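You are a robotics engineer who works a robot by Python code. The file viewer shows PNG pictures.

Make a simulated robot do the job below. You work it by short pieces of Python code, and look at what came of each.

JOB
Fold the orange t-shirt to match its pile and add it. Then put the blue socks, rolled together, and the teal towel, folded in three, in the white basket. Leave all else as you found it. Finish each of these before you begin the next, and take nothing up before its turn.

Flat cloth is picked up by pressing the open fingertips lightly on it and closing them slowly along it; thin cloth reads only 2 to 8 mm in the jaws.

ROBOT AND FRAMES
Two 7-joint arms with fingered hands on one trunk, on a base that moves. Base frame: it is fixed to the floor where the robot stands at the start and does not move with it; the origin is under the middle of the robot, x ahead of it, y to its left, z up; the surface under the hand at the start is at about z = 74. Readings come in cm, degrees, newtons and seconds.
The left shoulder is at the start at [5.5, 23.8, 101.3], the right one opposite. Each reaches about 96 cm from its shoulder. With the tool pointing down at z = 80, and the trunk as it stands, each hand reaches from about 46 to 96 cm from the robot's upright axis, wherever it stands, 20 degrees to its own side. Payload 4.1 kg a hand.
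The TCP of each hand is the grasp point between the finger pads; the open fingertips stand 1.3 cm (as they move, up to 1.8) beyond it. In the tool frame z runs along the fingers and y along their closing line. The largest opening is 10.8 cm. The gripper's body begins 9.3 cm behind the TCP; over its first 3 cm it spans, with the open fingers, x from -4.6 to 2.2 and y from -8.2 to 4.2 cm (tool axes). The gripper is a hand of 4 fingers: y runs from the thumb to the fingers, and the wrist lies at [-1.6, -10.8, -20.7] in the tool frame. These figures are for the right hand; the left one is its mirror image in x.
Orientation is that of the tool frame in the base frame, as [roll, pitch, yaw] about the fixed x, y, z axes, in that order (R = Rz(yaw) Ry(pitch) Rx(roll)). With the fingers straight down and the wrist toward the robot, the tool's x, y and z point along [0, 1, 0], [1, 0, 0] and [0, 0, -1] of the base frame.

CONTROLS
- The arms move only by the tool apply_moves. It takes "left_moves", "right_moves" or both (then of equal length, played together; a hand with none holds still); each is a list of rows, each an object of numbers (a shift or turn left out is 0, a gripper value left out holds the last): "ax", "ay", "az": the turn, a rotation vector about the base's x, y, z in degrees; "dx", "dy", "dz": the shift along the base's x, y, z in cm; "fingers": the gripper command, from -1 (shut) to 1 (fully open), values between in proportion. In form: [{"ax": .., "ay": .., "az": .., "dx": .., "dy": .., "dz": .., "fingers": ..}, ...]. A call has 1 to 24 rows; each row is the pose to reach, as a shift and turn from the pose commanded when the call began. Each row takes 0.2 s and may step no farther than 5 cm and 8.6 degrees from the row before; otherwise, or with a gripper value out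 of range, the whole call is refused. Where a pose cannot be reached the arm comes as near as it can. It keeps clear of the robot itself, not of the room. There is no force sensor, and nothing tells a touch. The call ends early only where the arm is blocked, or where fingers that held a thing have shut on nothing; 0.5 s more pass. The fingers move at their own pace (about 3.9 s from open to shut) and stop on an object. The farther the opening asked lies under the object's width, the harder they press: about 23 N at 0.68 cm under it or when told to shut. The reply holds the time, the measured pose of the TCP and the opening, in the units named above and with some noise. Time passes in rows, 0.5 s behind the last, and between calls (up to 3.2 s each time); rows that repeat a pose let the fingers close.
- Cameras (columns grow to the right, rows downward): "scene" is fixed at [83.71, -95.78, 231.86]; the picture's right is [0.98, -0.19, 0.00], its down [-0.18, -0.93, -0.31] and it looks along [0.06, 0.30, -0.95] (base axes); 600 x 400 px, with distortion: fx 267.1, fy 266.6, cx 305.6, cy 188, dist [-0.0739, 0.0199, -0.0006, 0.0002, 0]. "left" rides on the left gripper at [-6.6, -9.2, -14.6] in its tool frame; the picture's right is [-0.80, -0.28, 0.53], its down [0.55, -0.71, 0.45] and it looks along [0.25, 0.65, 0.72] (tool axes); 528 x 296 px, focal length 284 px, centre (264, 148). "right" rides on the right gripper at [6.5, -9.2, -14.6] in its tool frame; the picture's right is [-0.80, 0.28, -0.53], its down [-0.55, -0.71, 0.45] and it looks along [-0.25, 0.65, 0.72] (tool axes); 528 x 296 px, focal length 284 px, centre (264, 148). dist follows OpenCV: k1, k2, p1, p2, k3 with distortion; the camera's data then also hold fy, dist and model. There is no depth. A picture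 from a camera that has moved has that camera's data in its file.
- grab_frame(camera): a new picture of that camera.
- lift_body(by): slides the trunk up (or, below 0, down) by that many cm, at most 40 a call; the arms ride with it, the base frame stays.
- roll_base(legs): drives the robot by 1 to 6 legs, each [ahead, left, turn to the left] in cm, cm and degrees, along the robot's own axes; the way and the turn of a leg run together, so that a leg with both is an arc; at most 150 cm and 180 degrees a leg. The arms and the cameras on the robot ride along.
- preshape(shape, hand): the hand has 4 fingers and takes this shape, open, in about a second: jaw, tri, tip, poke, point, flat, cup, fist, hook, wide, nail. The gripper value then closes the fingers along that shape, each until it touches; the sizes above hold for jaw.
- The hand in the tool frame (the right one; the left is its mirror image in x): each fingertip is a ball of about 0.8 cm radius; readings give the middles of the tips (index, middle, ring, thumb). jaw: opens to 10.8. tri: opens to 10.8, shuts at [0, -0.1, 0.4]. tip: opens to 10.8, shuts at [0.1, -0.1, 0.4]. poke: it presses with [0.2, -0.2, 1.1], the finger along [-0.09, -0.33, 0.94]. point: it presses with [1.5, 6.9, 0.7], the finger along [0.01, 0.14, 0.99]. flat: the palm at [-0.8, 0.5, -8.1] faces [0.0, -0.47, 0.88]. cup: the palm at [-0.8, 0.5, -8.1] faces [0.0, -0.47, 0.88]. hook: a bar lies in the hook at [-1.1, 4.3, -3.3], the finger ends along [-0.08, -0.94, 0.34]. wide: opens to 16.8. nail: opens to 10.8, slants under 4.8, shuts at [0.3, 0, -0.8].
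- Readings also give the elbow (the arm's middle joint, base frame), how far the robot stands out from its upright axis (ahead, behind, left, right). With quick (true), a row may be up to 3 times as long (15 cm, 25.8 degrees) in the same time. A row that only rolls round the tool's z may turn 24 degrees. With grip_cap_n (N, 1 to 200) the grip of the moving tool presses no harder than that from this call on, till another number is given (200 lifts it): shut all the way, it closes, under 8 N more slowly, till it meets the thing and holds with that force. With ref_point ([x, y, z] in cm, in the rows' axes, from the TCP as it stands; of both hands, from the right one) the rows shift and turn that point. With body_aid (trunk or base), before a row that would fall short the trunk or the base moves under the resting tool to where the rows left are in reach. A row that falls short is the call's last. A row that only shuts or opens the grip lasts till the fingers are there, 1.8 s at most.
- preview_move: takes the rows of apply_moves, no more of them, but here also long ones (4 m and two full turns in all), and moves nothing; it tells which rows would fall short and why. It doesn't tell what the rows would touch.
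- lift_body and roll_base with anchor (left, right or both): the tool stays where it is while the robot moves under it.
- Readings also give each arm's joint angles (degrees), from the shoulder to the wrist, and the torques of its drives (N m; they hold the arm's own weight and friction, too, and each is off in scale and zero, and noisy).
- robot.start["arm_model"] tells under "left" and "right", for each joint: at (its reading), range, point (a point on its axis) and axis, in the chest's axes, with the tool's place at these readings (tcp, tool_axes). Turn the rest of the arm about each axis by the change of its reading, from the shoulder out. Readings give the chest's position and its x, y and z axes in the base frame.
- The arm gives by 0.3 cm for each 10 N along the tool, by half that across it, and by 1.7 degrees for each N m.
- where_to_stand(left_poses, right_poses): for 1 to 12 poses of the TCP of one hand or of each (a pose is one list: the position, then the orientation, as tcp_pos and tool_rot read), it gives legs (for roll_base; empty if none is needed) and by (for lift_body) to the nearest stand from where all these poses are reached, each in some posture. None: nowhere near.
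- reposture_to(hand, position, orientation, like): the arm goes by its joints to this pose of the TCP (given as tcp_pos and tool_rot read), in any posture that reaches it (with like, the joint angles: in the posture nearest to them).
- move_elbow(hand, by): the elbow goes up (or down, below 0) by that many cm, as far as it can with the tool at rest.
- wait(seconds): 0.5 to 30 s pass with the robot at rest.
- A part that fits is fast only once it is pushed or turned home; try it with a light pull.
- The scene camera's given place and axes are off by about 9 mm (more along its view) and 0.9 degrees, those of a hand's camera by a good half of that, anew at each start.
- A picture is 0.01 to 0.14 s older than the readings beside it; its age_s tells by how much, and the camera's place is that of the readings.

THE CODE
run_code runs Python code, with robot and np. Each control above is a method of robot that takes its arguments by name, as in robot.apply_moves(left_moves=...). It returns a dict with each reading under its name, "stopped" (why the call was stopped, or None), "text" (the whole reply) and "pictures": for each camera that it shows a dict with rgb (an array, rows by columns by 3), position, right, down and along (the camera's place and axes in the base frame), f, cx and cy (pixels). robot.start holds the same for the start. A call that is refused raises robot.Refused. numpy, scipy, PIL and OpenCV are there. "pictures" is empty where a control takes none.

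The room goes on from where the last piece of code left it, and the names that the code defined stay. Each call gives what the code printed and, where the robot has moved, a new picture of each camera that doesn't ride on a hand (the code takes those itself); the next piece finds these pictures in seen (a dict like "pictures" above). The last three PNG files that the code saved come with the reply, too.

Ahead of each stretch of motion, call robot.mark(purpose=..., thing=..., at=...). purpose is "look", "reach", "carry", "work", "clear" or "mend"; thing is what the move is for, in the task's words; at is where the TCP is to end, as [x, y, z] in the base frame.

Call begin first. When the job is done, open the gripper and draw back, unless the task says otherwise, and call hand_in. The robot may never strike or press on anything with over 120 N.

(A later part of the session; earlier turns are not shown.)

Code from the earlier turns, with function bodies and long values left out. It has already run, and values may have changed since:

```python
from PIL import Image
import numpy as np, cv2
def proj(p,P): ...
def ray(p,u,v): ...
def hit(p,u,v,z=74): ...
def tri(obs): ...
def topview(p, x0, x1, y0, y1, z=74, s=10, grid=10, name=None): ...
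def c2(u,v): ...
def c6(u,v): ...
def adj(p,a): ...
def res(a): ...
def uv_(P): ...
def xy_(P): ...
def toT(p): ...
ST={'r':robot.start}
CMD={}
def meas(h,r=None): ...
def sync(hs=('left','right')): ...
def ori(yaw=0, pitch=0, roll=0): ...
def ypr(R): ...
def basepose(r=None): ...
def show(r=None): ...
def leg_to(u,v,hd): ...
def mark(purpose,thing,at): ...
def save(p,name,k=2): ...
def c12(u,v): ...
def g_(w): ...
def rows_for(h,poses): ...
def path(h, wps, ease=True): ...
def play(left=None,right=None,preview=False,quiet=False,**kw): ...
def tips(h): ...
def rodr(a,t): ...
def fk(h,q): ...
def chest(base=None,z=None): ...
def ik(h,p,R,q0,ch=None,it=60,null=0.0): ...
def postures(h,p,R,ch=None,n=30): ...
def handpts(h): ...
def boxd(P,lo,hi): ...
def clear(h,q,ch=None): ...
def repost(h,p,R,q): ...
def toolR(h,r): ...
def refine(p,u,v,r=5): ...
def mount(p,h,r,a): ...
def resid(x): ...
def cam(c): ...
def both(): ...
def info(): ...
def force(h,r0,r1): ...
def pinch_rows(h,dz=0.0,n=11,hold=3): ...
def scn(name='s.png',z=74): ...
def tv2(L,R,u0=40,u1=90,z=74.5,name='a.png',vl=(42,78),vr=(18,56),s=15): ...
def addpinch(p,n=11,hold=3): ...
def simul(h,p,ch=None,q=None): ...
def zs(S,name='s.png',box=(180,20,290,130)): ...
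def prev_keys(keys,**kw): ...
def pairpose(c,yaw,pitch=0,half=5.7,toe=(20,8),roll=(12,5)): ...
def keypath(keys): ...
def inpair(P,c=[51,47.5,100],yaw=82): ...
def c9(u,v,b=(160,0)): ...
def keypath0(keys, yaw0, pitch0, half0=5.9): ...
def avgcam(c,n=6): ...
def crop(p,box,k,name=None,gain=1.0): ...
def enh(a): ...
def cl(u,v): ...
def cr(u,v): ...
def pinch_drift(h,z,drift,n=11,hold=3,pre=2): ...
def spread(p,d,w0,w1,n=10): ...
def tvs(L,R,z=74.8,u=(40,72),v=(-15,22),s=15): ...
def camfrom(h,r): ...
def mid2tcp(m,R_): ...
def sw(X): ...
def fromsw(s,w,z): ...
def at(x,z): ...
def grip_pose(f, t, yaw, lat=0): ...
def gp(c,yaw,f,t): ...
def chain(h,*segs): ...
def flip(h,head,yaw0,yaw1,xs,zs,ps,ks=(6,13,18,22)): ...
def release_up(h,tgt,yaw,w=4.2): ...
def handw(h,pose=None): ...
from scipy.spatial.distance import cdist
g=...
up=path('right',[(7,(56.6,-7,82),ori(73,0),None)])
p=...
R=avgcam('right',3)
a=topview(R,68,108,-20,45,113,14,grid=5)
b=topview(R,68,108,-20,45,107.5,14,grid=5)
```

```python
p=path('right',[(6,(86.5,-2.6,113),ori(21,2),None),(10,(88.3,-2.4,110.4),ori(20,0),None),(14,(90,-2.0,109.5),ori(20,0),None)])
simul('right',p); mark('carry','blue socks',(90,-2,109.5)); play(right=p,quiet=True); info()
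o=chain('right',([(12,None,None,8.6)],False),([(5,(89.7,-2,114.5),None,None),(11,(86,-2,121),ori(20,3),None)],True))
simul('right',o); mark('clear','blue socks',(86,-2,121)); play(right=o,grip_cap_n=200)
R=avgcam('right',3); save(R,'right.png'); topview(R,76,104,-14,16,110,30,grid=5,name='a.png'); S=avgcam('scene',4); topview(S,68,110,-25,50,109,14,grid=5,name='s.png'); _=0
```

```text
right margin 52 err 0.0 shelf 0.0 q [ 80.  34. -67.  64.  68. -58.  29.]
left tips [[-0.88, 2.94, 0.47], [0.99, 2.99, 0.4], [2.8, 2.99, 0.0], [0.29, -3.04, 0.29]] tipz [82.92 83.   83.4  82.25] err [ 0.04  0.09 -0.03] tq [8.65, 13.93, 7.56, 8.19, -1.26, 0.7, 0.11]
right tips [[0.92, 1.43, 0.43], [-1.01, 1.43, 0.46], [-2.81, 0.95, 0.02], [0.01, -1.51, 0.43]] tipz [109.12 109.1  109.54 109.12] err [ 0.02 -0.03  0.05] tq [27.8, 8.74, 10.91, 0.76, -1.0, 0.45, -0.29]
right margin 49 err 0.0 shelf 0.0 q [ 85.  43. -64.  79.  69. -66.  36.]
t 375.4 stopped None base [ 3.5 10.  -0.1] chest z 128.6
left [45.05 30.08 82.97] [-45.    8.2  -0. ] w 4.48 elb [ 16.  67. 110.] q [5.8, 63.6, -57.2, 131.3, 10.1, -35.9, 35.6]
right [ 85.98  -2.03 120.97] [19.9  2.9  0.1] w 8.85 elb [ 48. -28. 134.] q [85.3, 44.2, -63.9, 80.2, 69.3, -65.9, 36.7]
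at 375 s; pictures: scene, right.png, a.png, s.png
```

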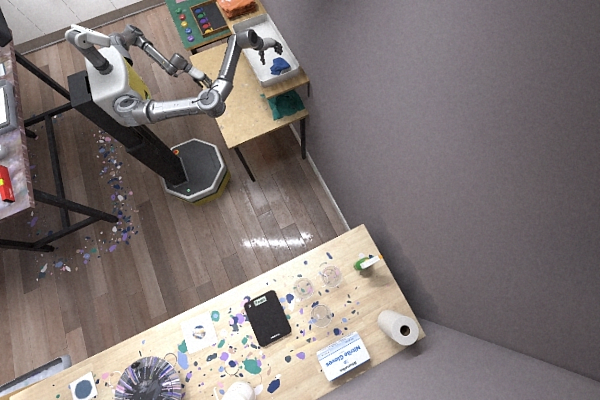

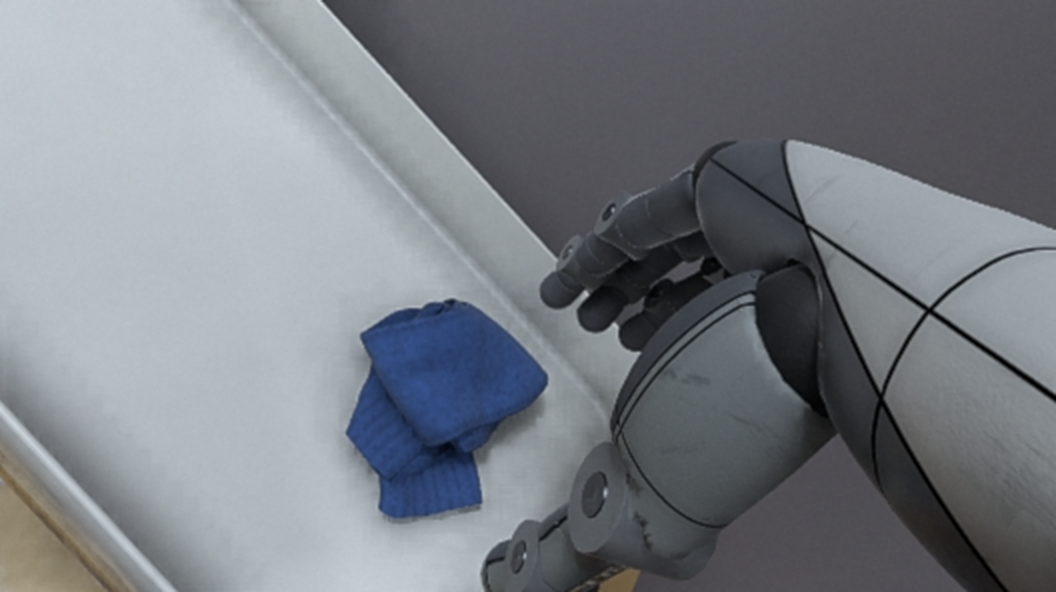

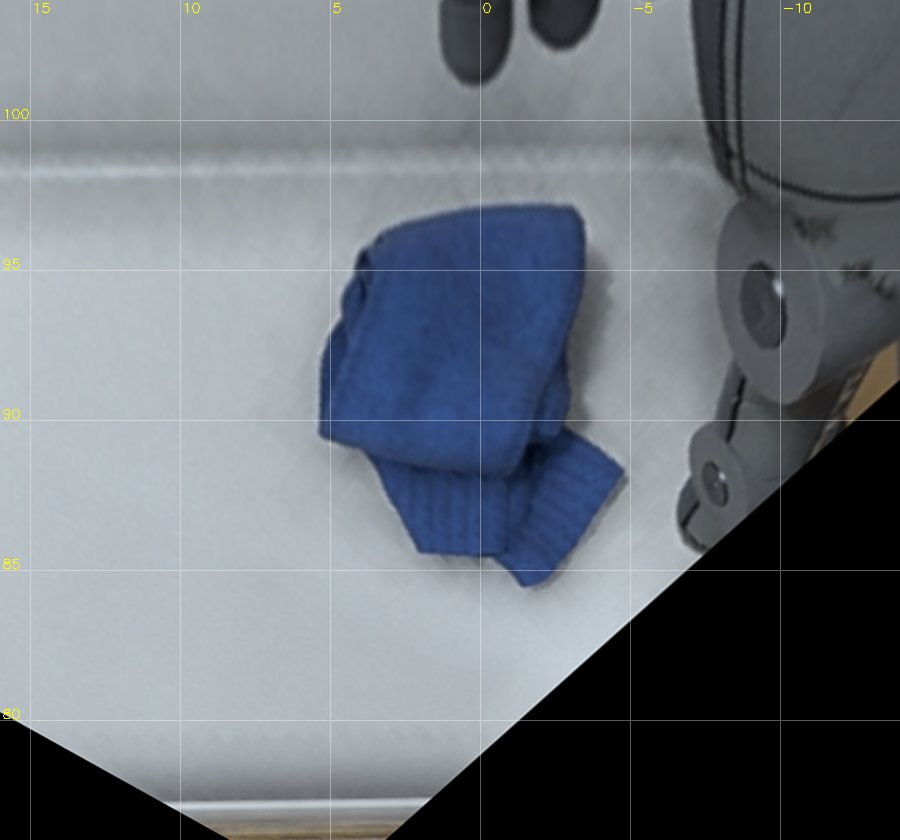

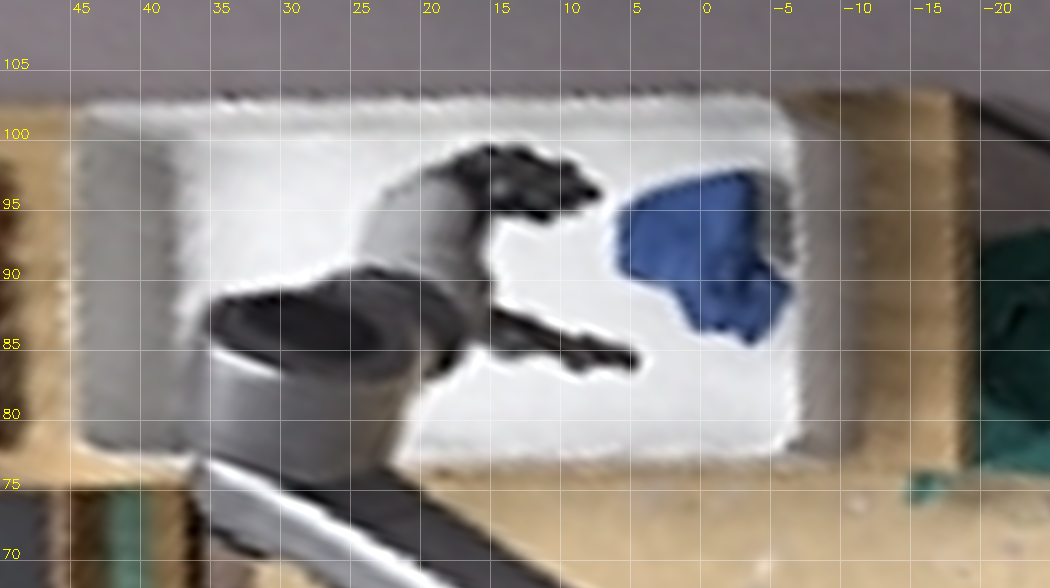

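```python
R0s=R
p=path('right',[(8,(91,-0.3,118),ori(12,8),3.5),(16,(95.3,0.8,115),ori(8,10),0.3)])
simul('right',p); print(handpts('right'))
mark('mend','blue socks',(95.3,0.8,115)); play(right=p)
R=avgcam('right',3); save(R,'right.png'); save(R0s,'left.png')
```

```text
right margin 50 err 0.0 shelf 0.0 q [ 85.  28. -69.  55.  56. -54.  44.]
[[ -5.1  -7.    1.2]
 [ -5.1   7.8   1.2]
 [ -5.1   6.   -7. ]
 [ -5.1   2.  -14. ]
 [ -5.1  -9.  -14. ]
 [  2.5  -7.    1.2]
 [  2.5   7.8   1.2]
 [  2.5   6.   -7. ]
 [  2.5   2.  -14. ]
 [  2.5  -9.  -14. ]
 [  8.5  -9.2 -14.6]
 [  6.5 -12.  -16. ]]
t 379.1 stopped None base [ 3.5 10.  -0.1] chest z 128.67
left [45.04 30.08 82.97] [-45.    8.2  -0. ] w 4.48 elb [ 16.  67. 110.] q [5.7, 63.5, -57.2, 131.3, 10.0, -35.9, 35.6]
right [ 95.29   0.75 114.96] [7.8 9.8 0.1] w 0.78 elb [ 51. -19. 130.] q [84.6, 29.3, -69.4, 56.6, 56.1, -54.5, 45.3]
at 379 s; pictures: scene, right.png, left.png
```

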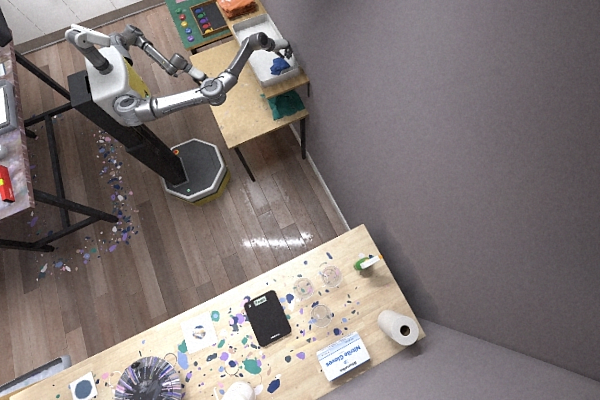

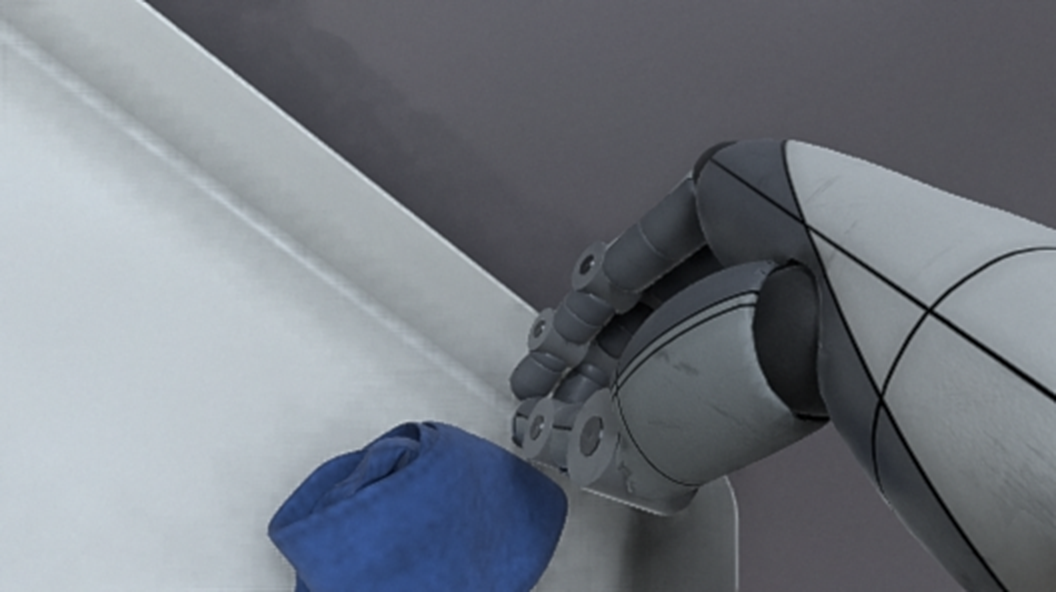

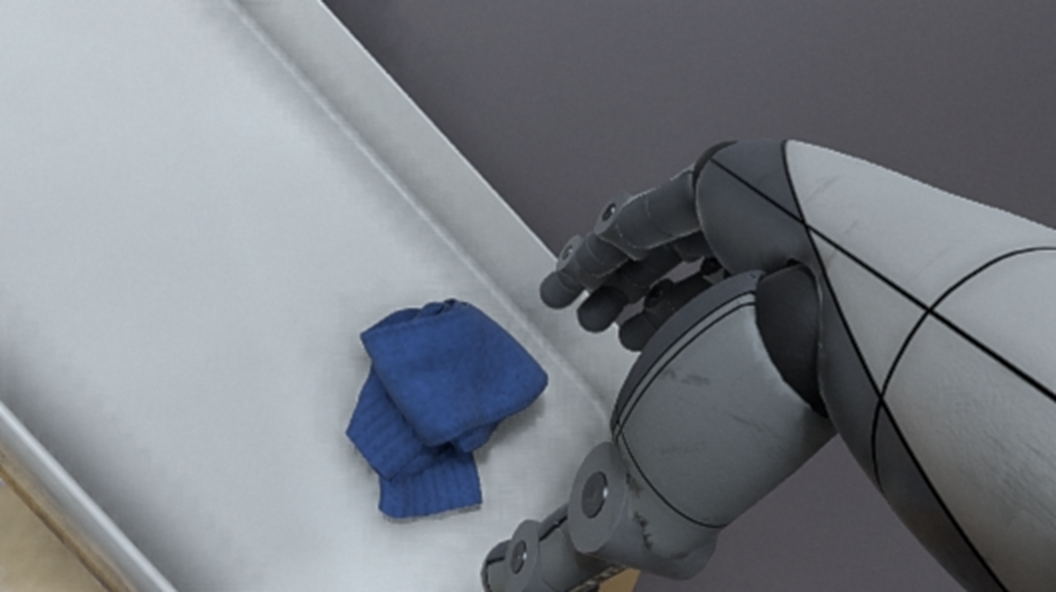

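```python
print(tri([(R0s,*c2(361,335)),(R,*c2(269,528))]))
print(tri([(R0s,*c2(547,380)),(R,*c2(567,503))]))
print(tri([(R0s,*c2(452,300)),(R,*c2(430,422))]))
print(tri([(R0s,*c2(417,315)),(R,*c2(352,495))]))
# floor/back wall edge: find z at which the two views agree
for z in (106,107,107.5,108,109):
    print(z,hit(R0s,*c2(340,118),z).round(1),hit(R,*c2(250,218),z).round(1))
for z in (112,113,114):
    print('rim',z,hit(R0s,*c2(450,142),z).round(1),hit(R,*c2(340,155),z).round(1))
Image.fromarray(np.hstack([crop(R0s,(165,140,285,270),5,gain=1.6),crop(R,(125,166,295,296),5,gain=1.6)])).save('a.png')
```

```text
(array([ 89.86745092,   5.33990716, 109.5335607 ]), array([0.05, 0.05]))
(array([ 96.08599558,  -3.14525523, 110.8609305 ]), array([0.02, 0.02]))
(array([ 93.42680083,   3.52895112, 112.90241677]), array([0.31, 0.31]))
(array([ 90.47103237,   4.09945481, 113.07573714]), array([0.17, 0.17]))
106 [102.5  19.8 106. ] [102.2  14.9 106. ]
107 [101.5  19.1 107. ] [101.3  14.5 107. ]
107.5 [101.1  18.8 107.5] [100.8  14.3 107.5]
108 [100.6  18.5 108. ] [100.4  14.1 108. ]
109 [ 99.6  17.8 109. ] [ 99.5  13.6 109. ]
rim 112 [102.6  11.9 112. ] [102.7  12.6 112. ]
rim 113 [101.3  11.5 113. ] [101.4  12.2 113. ]
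rim 114 [100.1  11.  114. ] [100.2  11.8 114. ]
at 379 s; pictures: a.png
```

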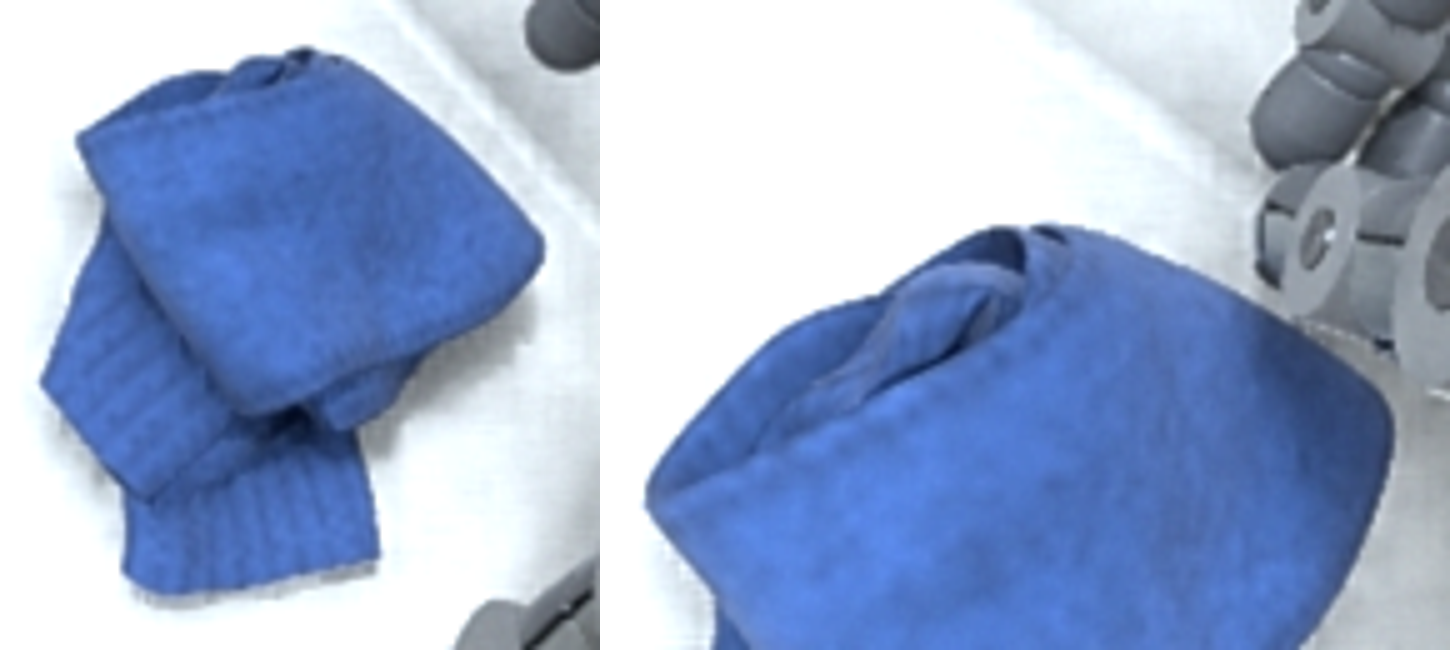

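```python
def ftip(u,v,z,yaw,pitch,w):
    R_=ori(yaw,pitch); return np.array([u,v,z])-R_.apply([0,w/2+0.8,0.4]),R_,w
W=6.5
a=[(7,*ftip(97.4,1.0,114.2,10,0,W)),(12,*ftip(97.4,1.0,110.2,10,-7,W))]
b=[(4,*ftip(95.4,0.9,110.6,10,-14,W)),(8,*ftip(93.2,0.8,112.2,9,-20,W)),(12,*ftip(90.5,0.6,113.0,8,-24,W)),(16,*ftip(88,0.4,112.4,7,-26,W)),(20,*ftip(86.5,0.2,111.1,6,-28,W))]
p=chain('right',(a,True),(b,True)); q=simul('right',p)
print(np.array([np.r_[x[0],x[1].apply([0,-(W/2+0.8),0.3])+x[0]] for x in p]).round(1)[::3])
hp=np.array([[x,y,z] for x in (-4,2.2) for y,z in ((6,-4.5),(4.4,-9.5),(4.2,-12.3))])
print('max u',max((x[1].apply(hp)+x[0])[:,0].max() for x in p))
```

```text
right margin 21 err 2.04 shelf 0.0 q [ 94.  24. -76.  43.  91. -85.  31.]
[[ 9.520e+01  8.000e-01  1.150e+02  9.130e+01  2.000e-01  1.140e+02]
 [ 9.390e+01  4.000e-01  1.149e+02  9.000e+01 -2.000e-01  1.143e+02]
 [ 9.340e+01  3.000e-01  1.146e+02  8.940e+01 -4.000e-01  1.143e+02]
 [ 9.340e+01  3.000e-01  1.122e+02  8.940e+01 -4.000e-01  1.123e+02]
 [ 9.340e+01  3.000e-01  1.111e+02  8.940e+01 -4.000e-01  1.113e+02]
 [ 9.190e+01  2.000e-01  1.118e+02  8.800e+01 -5.000e-01  1.124e+02]
 [ 9.030e+01  2.000e-01  1.133e+02  8.640e+01 -4.000e-01  1.143e+02]
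 [ 8.830e+01  2.000e-01  1.147e+02  8.450e+01 -4.000e-01  1.159e+02]
 [ 8.610e+01  1.000e-01  1.149e+02  8.240e+01 -4.000e-01  1.164e+02]
 [ 8.430e+01 -0.000e+00  1.144e+02  8.050e+01 -5.000e-01  1.159e+02]
 [ 8.320e+01 -1.000e-01  1.135e+02  7.950e+01 -5.000e-01  1.151e+02]]
max u 100.8525984263706
at 379 s; pictures: none, as the robot has not moved
```

```python
ch=chest((10,10,0),128.6); q0,e,mg,_=ik('right',CMD['right'][0],CMD['right'][1],ST['r']['right_joint angles'],ch); simul('right',p,ch,q0)
mark('mend','blue socks',CMD['right'][0])
ST['r']=robot.roll_base(legs=[leg_to(10,10,0)],anchor='right'); sync(); show()
p=chain('right',(a,True),(b,True)); q=simul('right',p)
```

```text
right margin 25 err 0.0 shelf 0.0 q [ 86.  36. -67.  72.  84. -90.  47.]
t 381.1 stopped None base [10.4  9.9 -0.2] chest z 128.52
left [51.55 30.15 83.  ] [-44.9   8.2  -0. ] w 4.48 elb [ 22.  67. 110.] q [5.8, 63.7, -57.1, 131.5, 10.1, -36.0, 35.7]
right [ 95.32   0.79 115.03] [7.9 9.9 0.2] w 0.23 elb [ 56. -26. 129.] q [80.7, 38.9, -68.8, 80.1, 49.4, -62.0, 58.1]
right margin 25 err 0.0 shelf 0.0 q [ 87.  36. -67.  74.  84. -90.  49.]
at 381 s; pictures: scene
```

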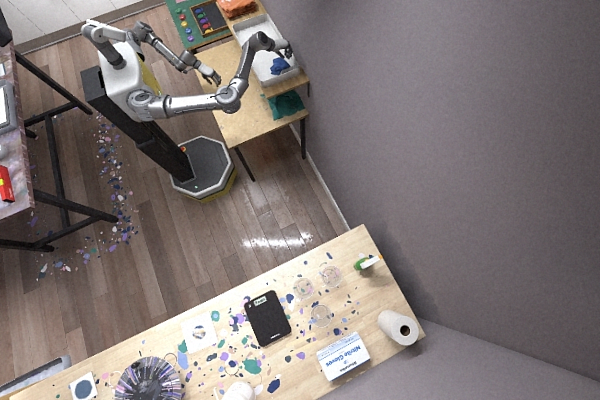

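```python
R1=cam('right'); print(np.abs(R1['rgb'].astype(float)-R['rgb']).mean(), cv2.phaseCorrelate(R1['rgb'][170:,100:250,0].astype(np.float32),R['rgb'][170:,100:250,0].astype(np.float32)))
a=[(12,*ftip(97.4,1.0,114.0,10,0,W)),(17,*ftip(97.4,1.0,110.2,10,-7,W))]
p=chain('right',(a,True),(b,True))
mark('mend','blue socks',p[-1][0]); play(right=p)
R=avgcam('right',3); save(R,'right.png'); S=avgcam('scene',4); topview(S,68,110,-25,50,109,14,grid=5,name='s.png'); _=0
```

```text
3.615071747884248 ((0.3695611112479469, -0.9750800124666767), 1.0294345672925314)
t 389.3 stopped None base [10.4  9.9 -0.2] chest z 128.34
left [51.59 30.14 82.97] [-44.9   8.2  -0. ] w 4.48 elb [ 22.  67. 109.] q [5.9, 63.8, -57.1, 131.7, 10.2, -36.1, 35.8]
right [ 83.21  -0.15 113.37] [  6.2 -28.    0. ] w 6.35 elb [ 57. -23. 132.] q [86.5, 36.9, -66.6, 75.3, 84.0, -90.5, 49.1]
at 390 s; pictures: scene, right.png, s.png
```

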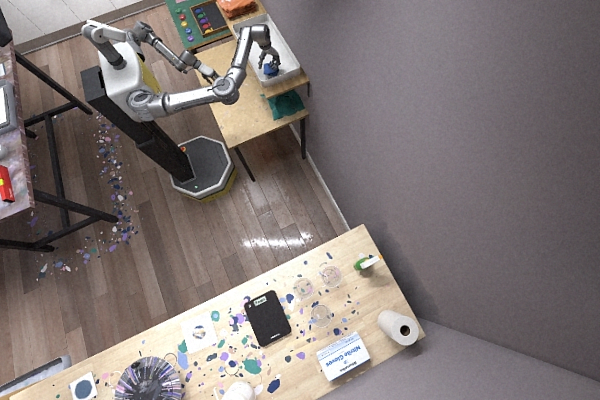

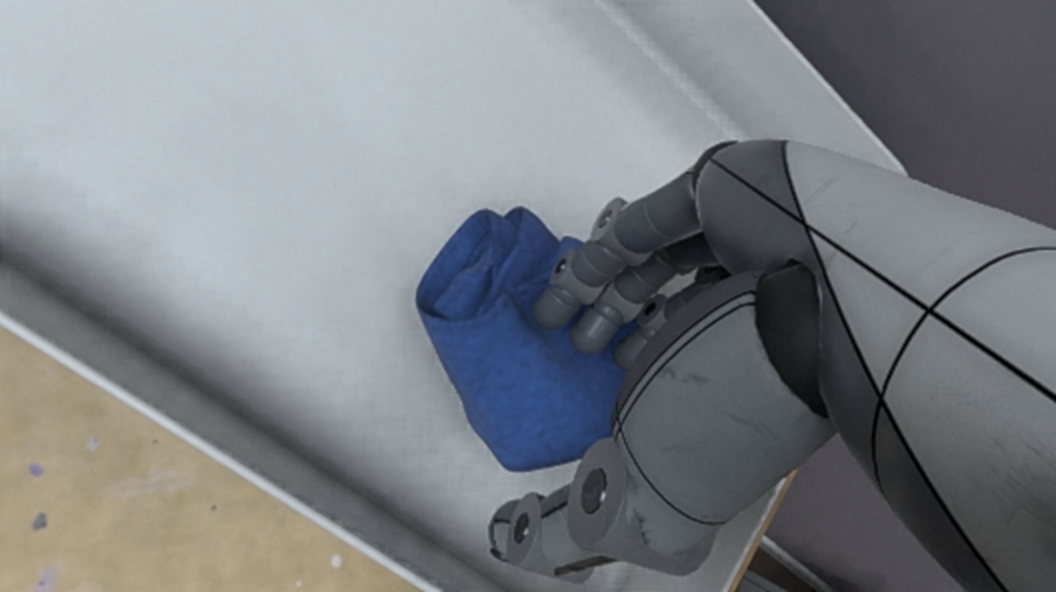

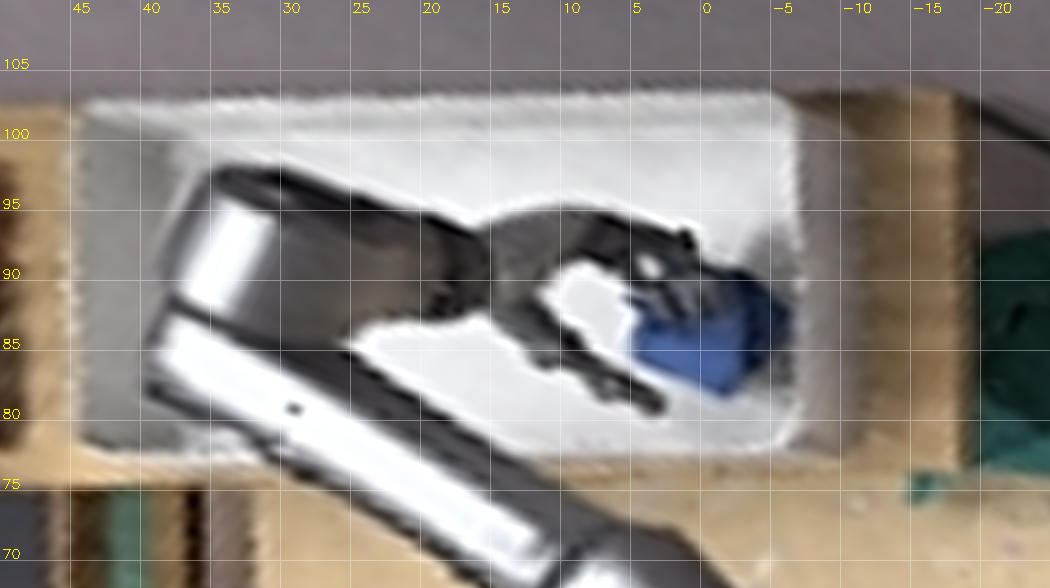

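```python
p=path('right',[(5,(82.6,-0.1,117),ori(6,-24),None),(11,(77,-1,121.5),ori(6,-8),None)])
simul('right',p); mark('clear','blue socks',p[-1][0]); play(right=p)
R=avgcam('right',3); save(R,'right.png'); topview(R,76,104,-14,16,110,30,grid=5,name='a.png'); S=avgcam('scene',4); topview(S,68,110,-25,50,109,14,grid=5,name='s.png'); _=0
```

```text
right margin 24 err 0.0 shelf 0.0 q [ 86.  52. -63. 109.  73. -87.  68.]
t 392.7 stopped None base [10.4  9.9 -0.2] chest z 128.56
left [51.61 30.14 82.96] [-44.9   8.2  -0. ] w 4.48 elb [ 22.  67. 110.] q [5.9, 63.6, -57.2, 131.3, 10.2, -35.9, 35.7]
right [ 77.08  -1.05 121.46] [ 5.9 -8.1 -0.2] w 6.54 elb [ 53. -33. 136.] q [86.0, 52.4, -62.6, 109.4, 72.8, -87.7, 68.5]
at 393 s; pictures: scene, right.png, a.png, s.png
```

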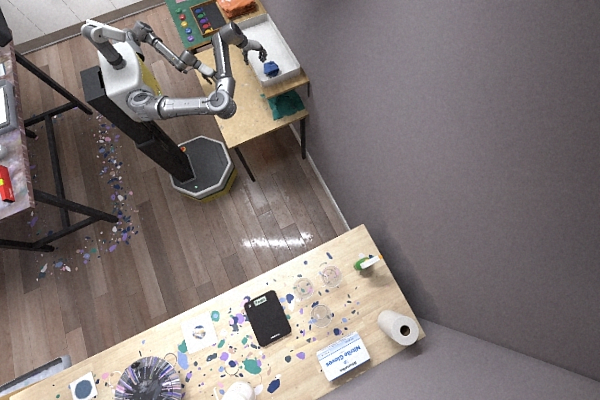

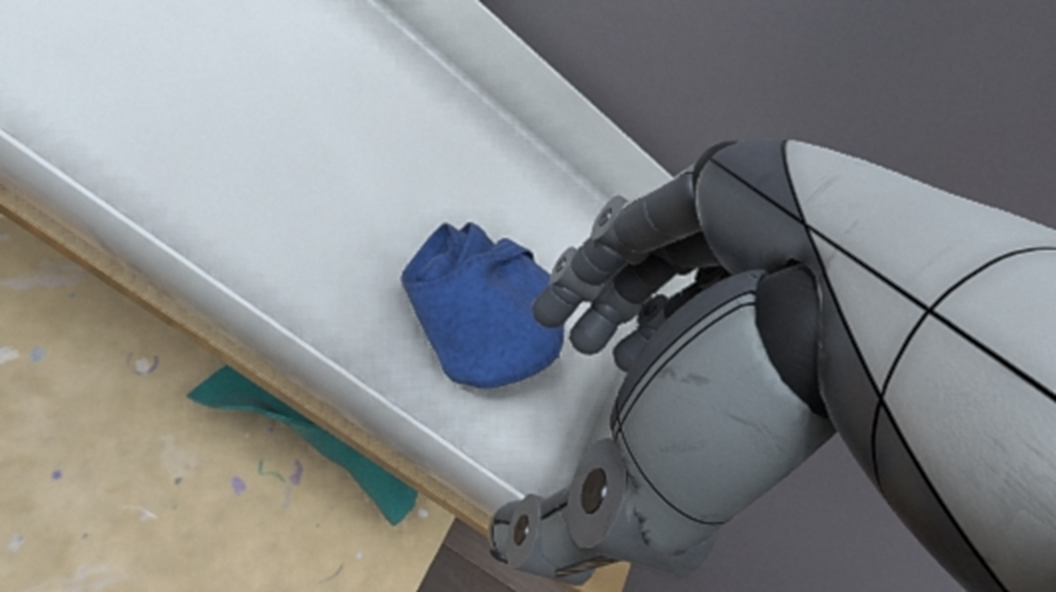

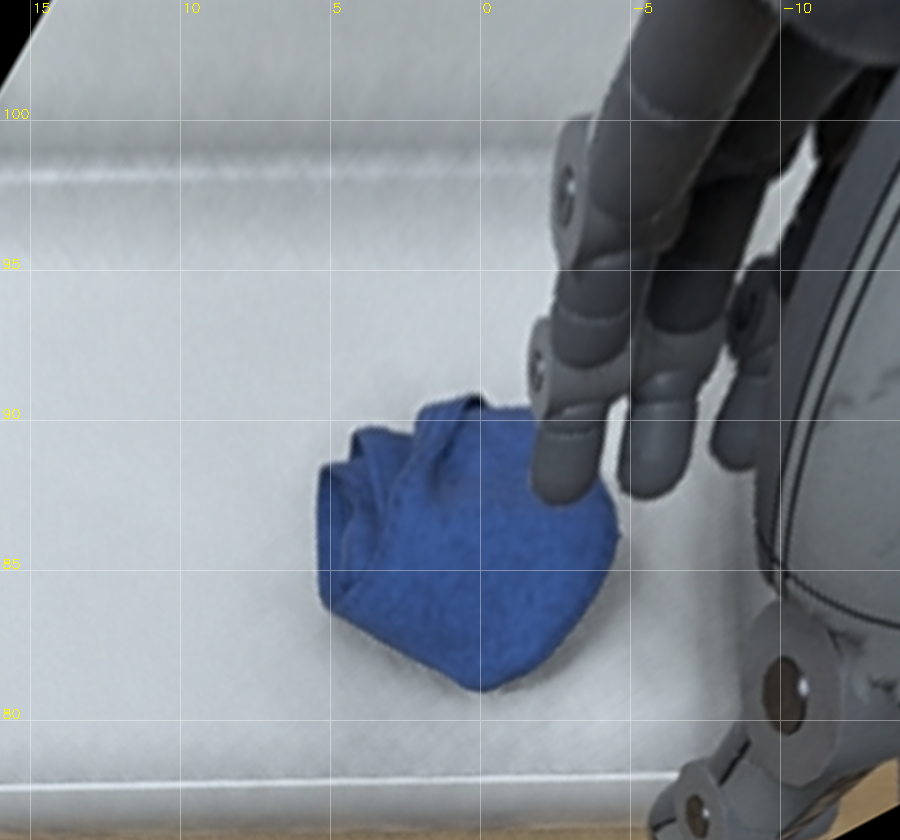

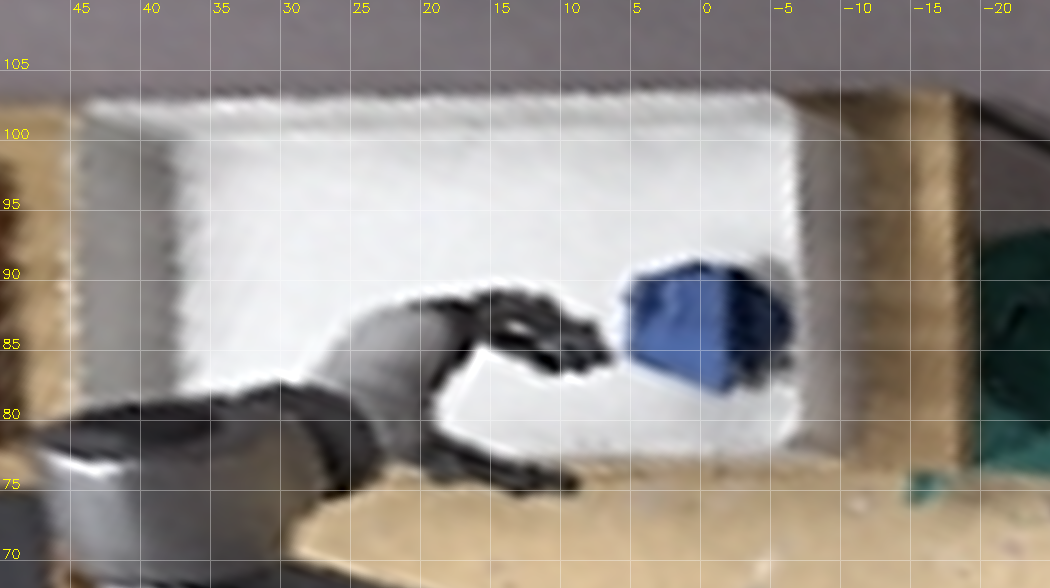

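```python
SOCK=dict(R=R,S=S)
pr=path('right',[(5,(69.5,-3,120.5),ori(5,0),None),(11,(66.5,-7,108),ori(4,10),None),(16,(66.5,-10,95),ori(3,13),None),(22,(69,-12,86),ori(2,12),4.5)])
pl=path('left',[(22,(68.5,16,86),ori(-2,12),4.5)])
simul('right',pr); simul('left',pl)
```

```text
right margin 2 err 0.0 shelf 1.1 q [ 40.  59. -81. 117.  -4. -62.  96.]
left margin 13 err 0.0 shelf 9.3 q [ 20.  20. -52. 109. -14. -78.  60.]
at 393 s; pictures: none, as the robot has not moved
```

```python
pr=path('right',[(5,(69,-2,120.5),ori(14,-8),None),(11,(66,-4,108),ori(26,-8),None),(17,(66,-8,95),ori(20,-1),None),(24,(69,-12,86),ori(4,12),4.5)])
pl=path('left',[(24,(68.5,16,86),ori(-4,12),4.5)])
simul('right',pr); simul('left',pl)
q=ST['r']['right_joint angles']
for P,R_,g in pr[::2]:
    q,e,mg,_=ik('right',P,R_,q); print(P.round(1),round(mg),round(clear('right',q)[0],1),q.round(0))
print(min(cdist(handw('left',x),handw('right',y)).min() for x,y in zip(pl,pr)))
```

```text
right margin 11 err 0.0 shelf 0.6 q [ 30.  55. -67. 116.  -2. -61.  83.]
left margin 13 err 0.0 shelf 9.1 q [ 21.  21. -52. 109. -12. -77.  59.]
[ 76.4  -1.  121.5] 27 3.2 [ 86.  52. -63. 110.  73. -88.  69.]
[ 72.7  -1.4 121.3] 26 3.0 [ 85.  56. -61. 118.  74. -88.  70.]
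[ 69.6  -1.8 120.7] 20 2.4 [ 83.  59. -60. 124.  75. -87.  70.]
[ 67.8  -2.4 118.8] 16 0.6 [ 80.  61. -60. 128.  74. -84.  68.]
[ 66.6  -3.1 113.7] 12 1.5 [ 74.  62. -62. 132.  68. -79.  63.]
[ 66.   -4.  108.2] 11 1.0 [ 67.  62. -65. 133.  61. -75.  61.]
[ 66.   -5.2 103.2] 12 2.7 [ 61.  62. -68. 132.  52. -71.  62.]
[66.  -6.8 98.3] 13 2.1 [ 53.  63. -70. 131.  40. -67.  64.]
[66.  -8.3 94.3] 15 4.0 [ 46.  62. -71. 129.  28. -64.  68.]
[66.5 -9.6 91. ] 18 6.6 [ 40.  61. -71. 126.  18. -62.  72.]
[ 67.6 -10.8  88.2] 23 7.6 [ 35.  58. -70. 121.   7. -61.  77.]
[ 68.8 -11.9  86.2] 27 8.5 [ 31.  56. -68. 117.  -1. -61.  83.]
12.730198294501806
at 393 s; pictures: none, as the robot has not moved
```

```python
pr=path('right',[(5,(68.3,-1,121),ori(12,-7),5.2),(11,(65,-2,108),ori(22,-7),4.5),(17,(65.3,-7,95),ori(18,0),None),(24,(69,-12,86),ori(4,12),4.5)])
simul('right',pr)
mark('reach','teal towel',(69,-12,86)); play(left=pl,right=pr)
L,R=avgcam('left',4),avgcam('right',4); save(L,'left.png'); save(R,'right.png'); tvs(L,R,z=75.5,u=(70,108),v=(-20,22),s=14)
```

```text
right margin 9 err 0.0 shelf 1.8 q [ 32.  56. -70. 116.  -3. -60.  86.]
t 398.5 stopped None base [10.4  9.9 -0.2] chest z 128.46
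left [68.56 15.93 86.  ] [-3.8 11.9 -0. ] w 4.48 elb [33. 44. 95.] q [20.4, 20.5, -51.8, 109.9, -12.4, -77.2, 58.8]
right [ 69.11 -11.96  85.91] [ 3.9 11.9  0.1] w 4.62 elb [ 36. -42. 110.] q [31.5, 56.1, -69.8, 116.7, -2.6, -60.7, 85.3]
at 399 s; pictures: scene, left.png, right.png, a.png
```

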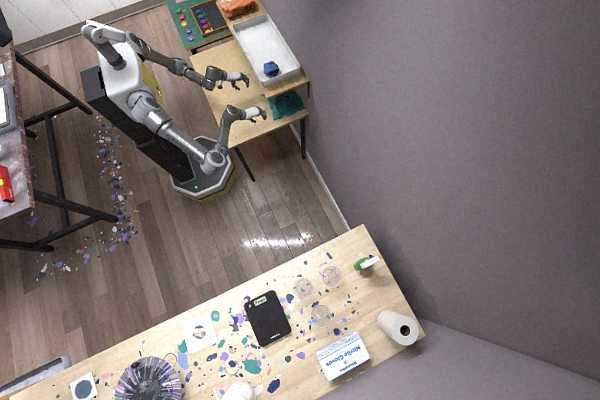

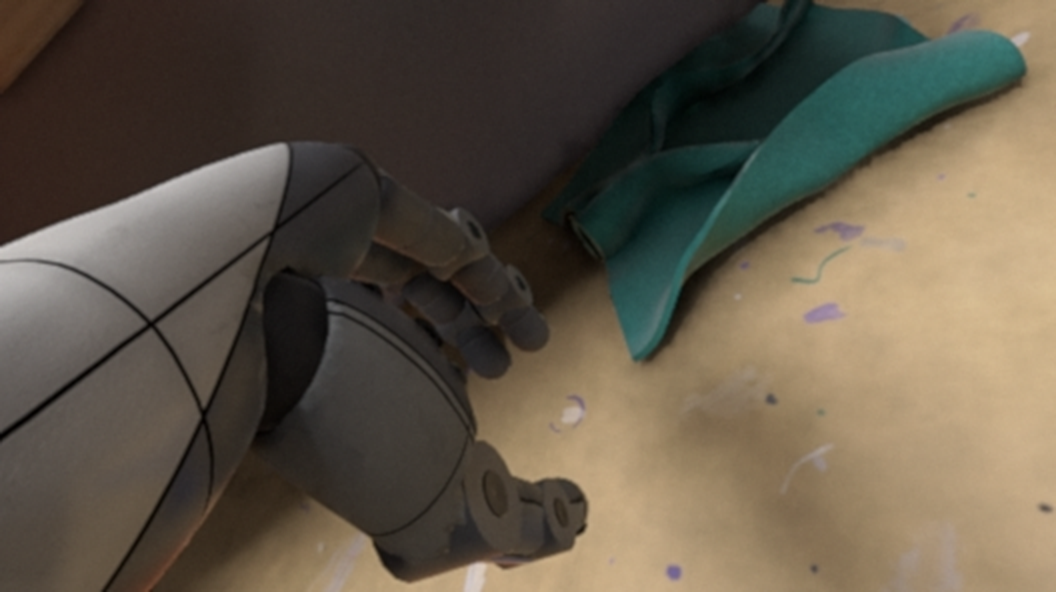

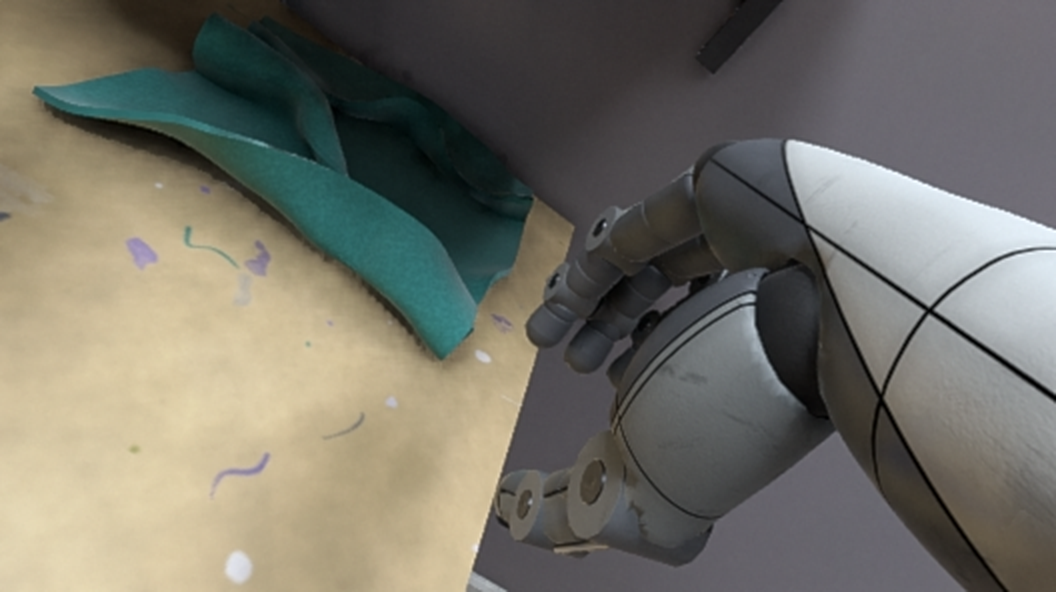

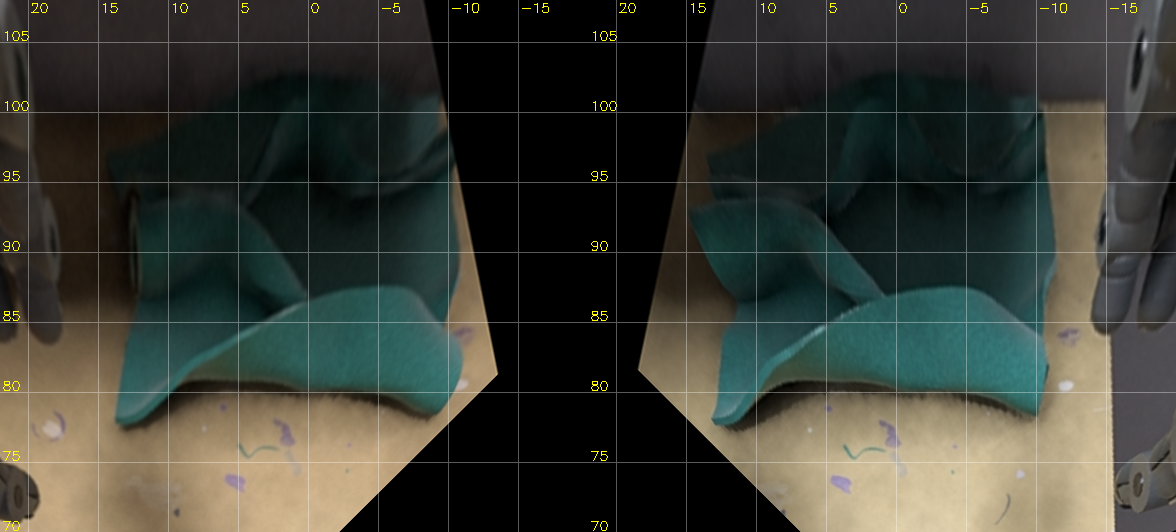

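```python
L,R=avgcam('left',10),avgcam('right',10)
def gam(a,g=0.6): return (255*(a/255.)**g).astype(np.uint8)
Image.fromarray(gam(crop(L,(260,0,528,190),5))).save('l.png'); Image.fromarray(gam(crop(R,(5,0,285,190),5))).save('r.png')
print(tri([(L,*c2(638,360)),(R,*c2(35,90))]))
print(tri([(L,*c2(1025,72)),(R,*c2(442,358))]))
print(tri([(L,*c2(545,212)),(R,*c2(265,18))]))
S=avgcam('scene',8); Image.fromarray(gam(topview(S,70,110,-25,25,75.5,18,grid=5))).save('s.png')
```

```text
(array([78.64627626, 13.70860601, 74.6356218 ]), array([0.04, 0.04]))
(array([ 79.68627186, -10.2552557 ,  74.2735381 ]), array([0., 0.]))
(array([98.20260342, 14.15676815, 74.60341768]), array([0.03, 0.03]))
at 399 s; pictures: l.png, r.png, s.png
```

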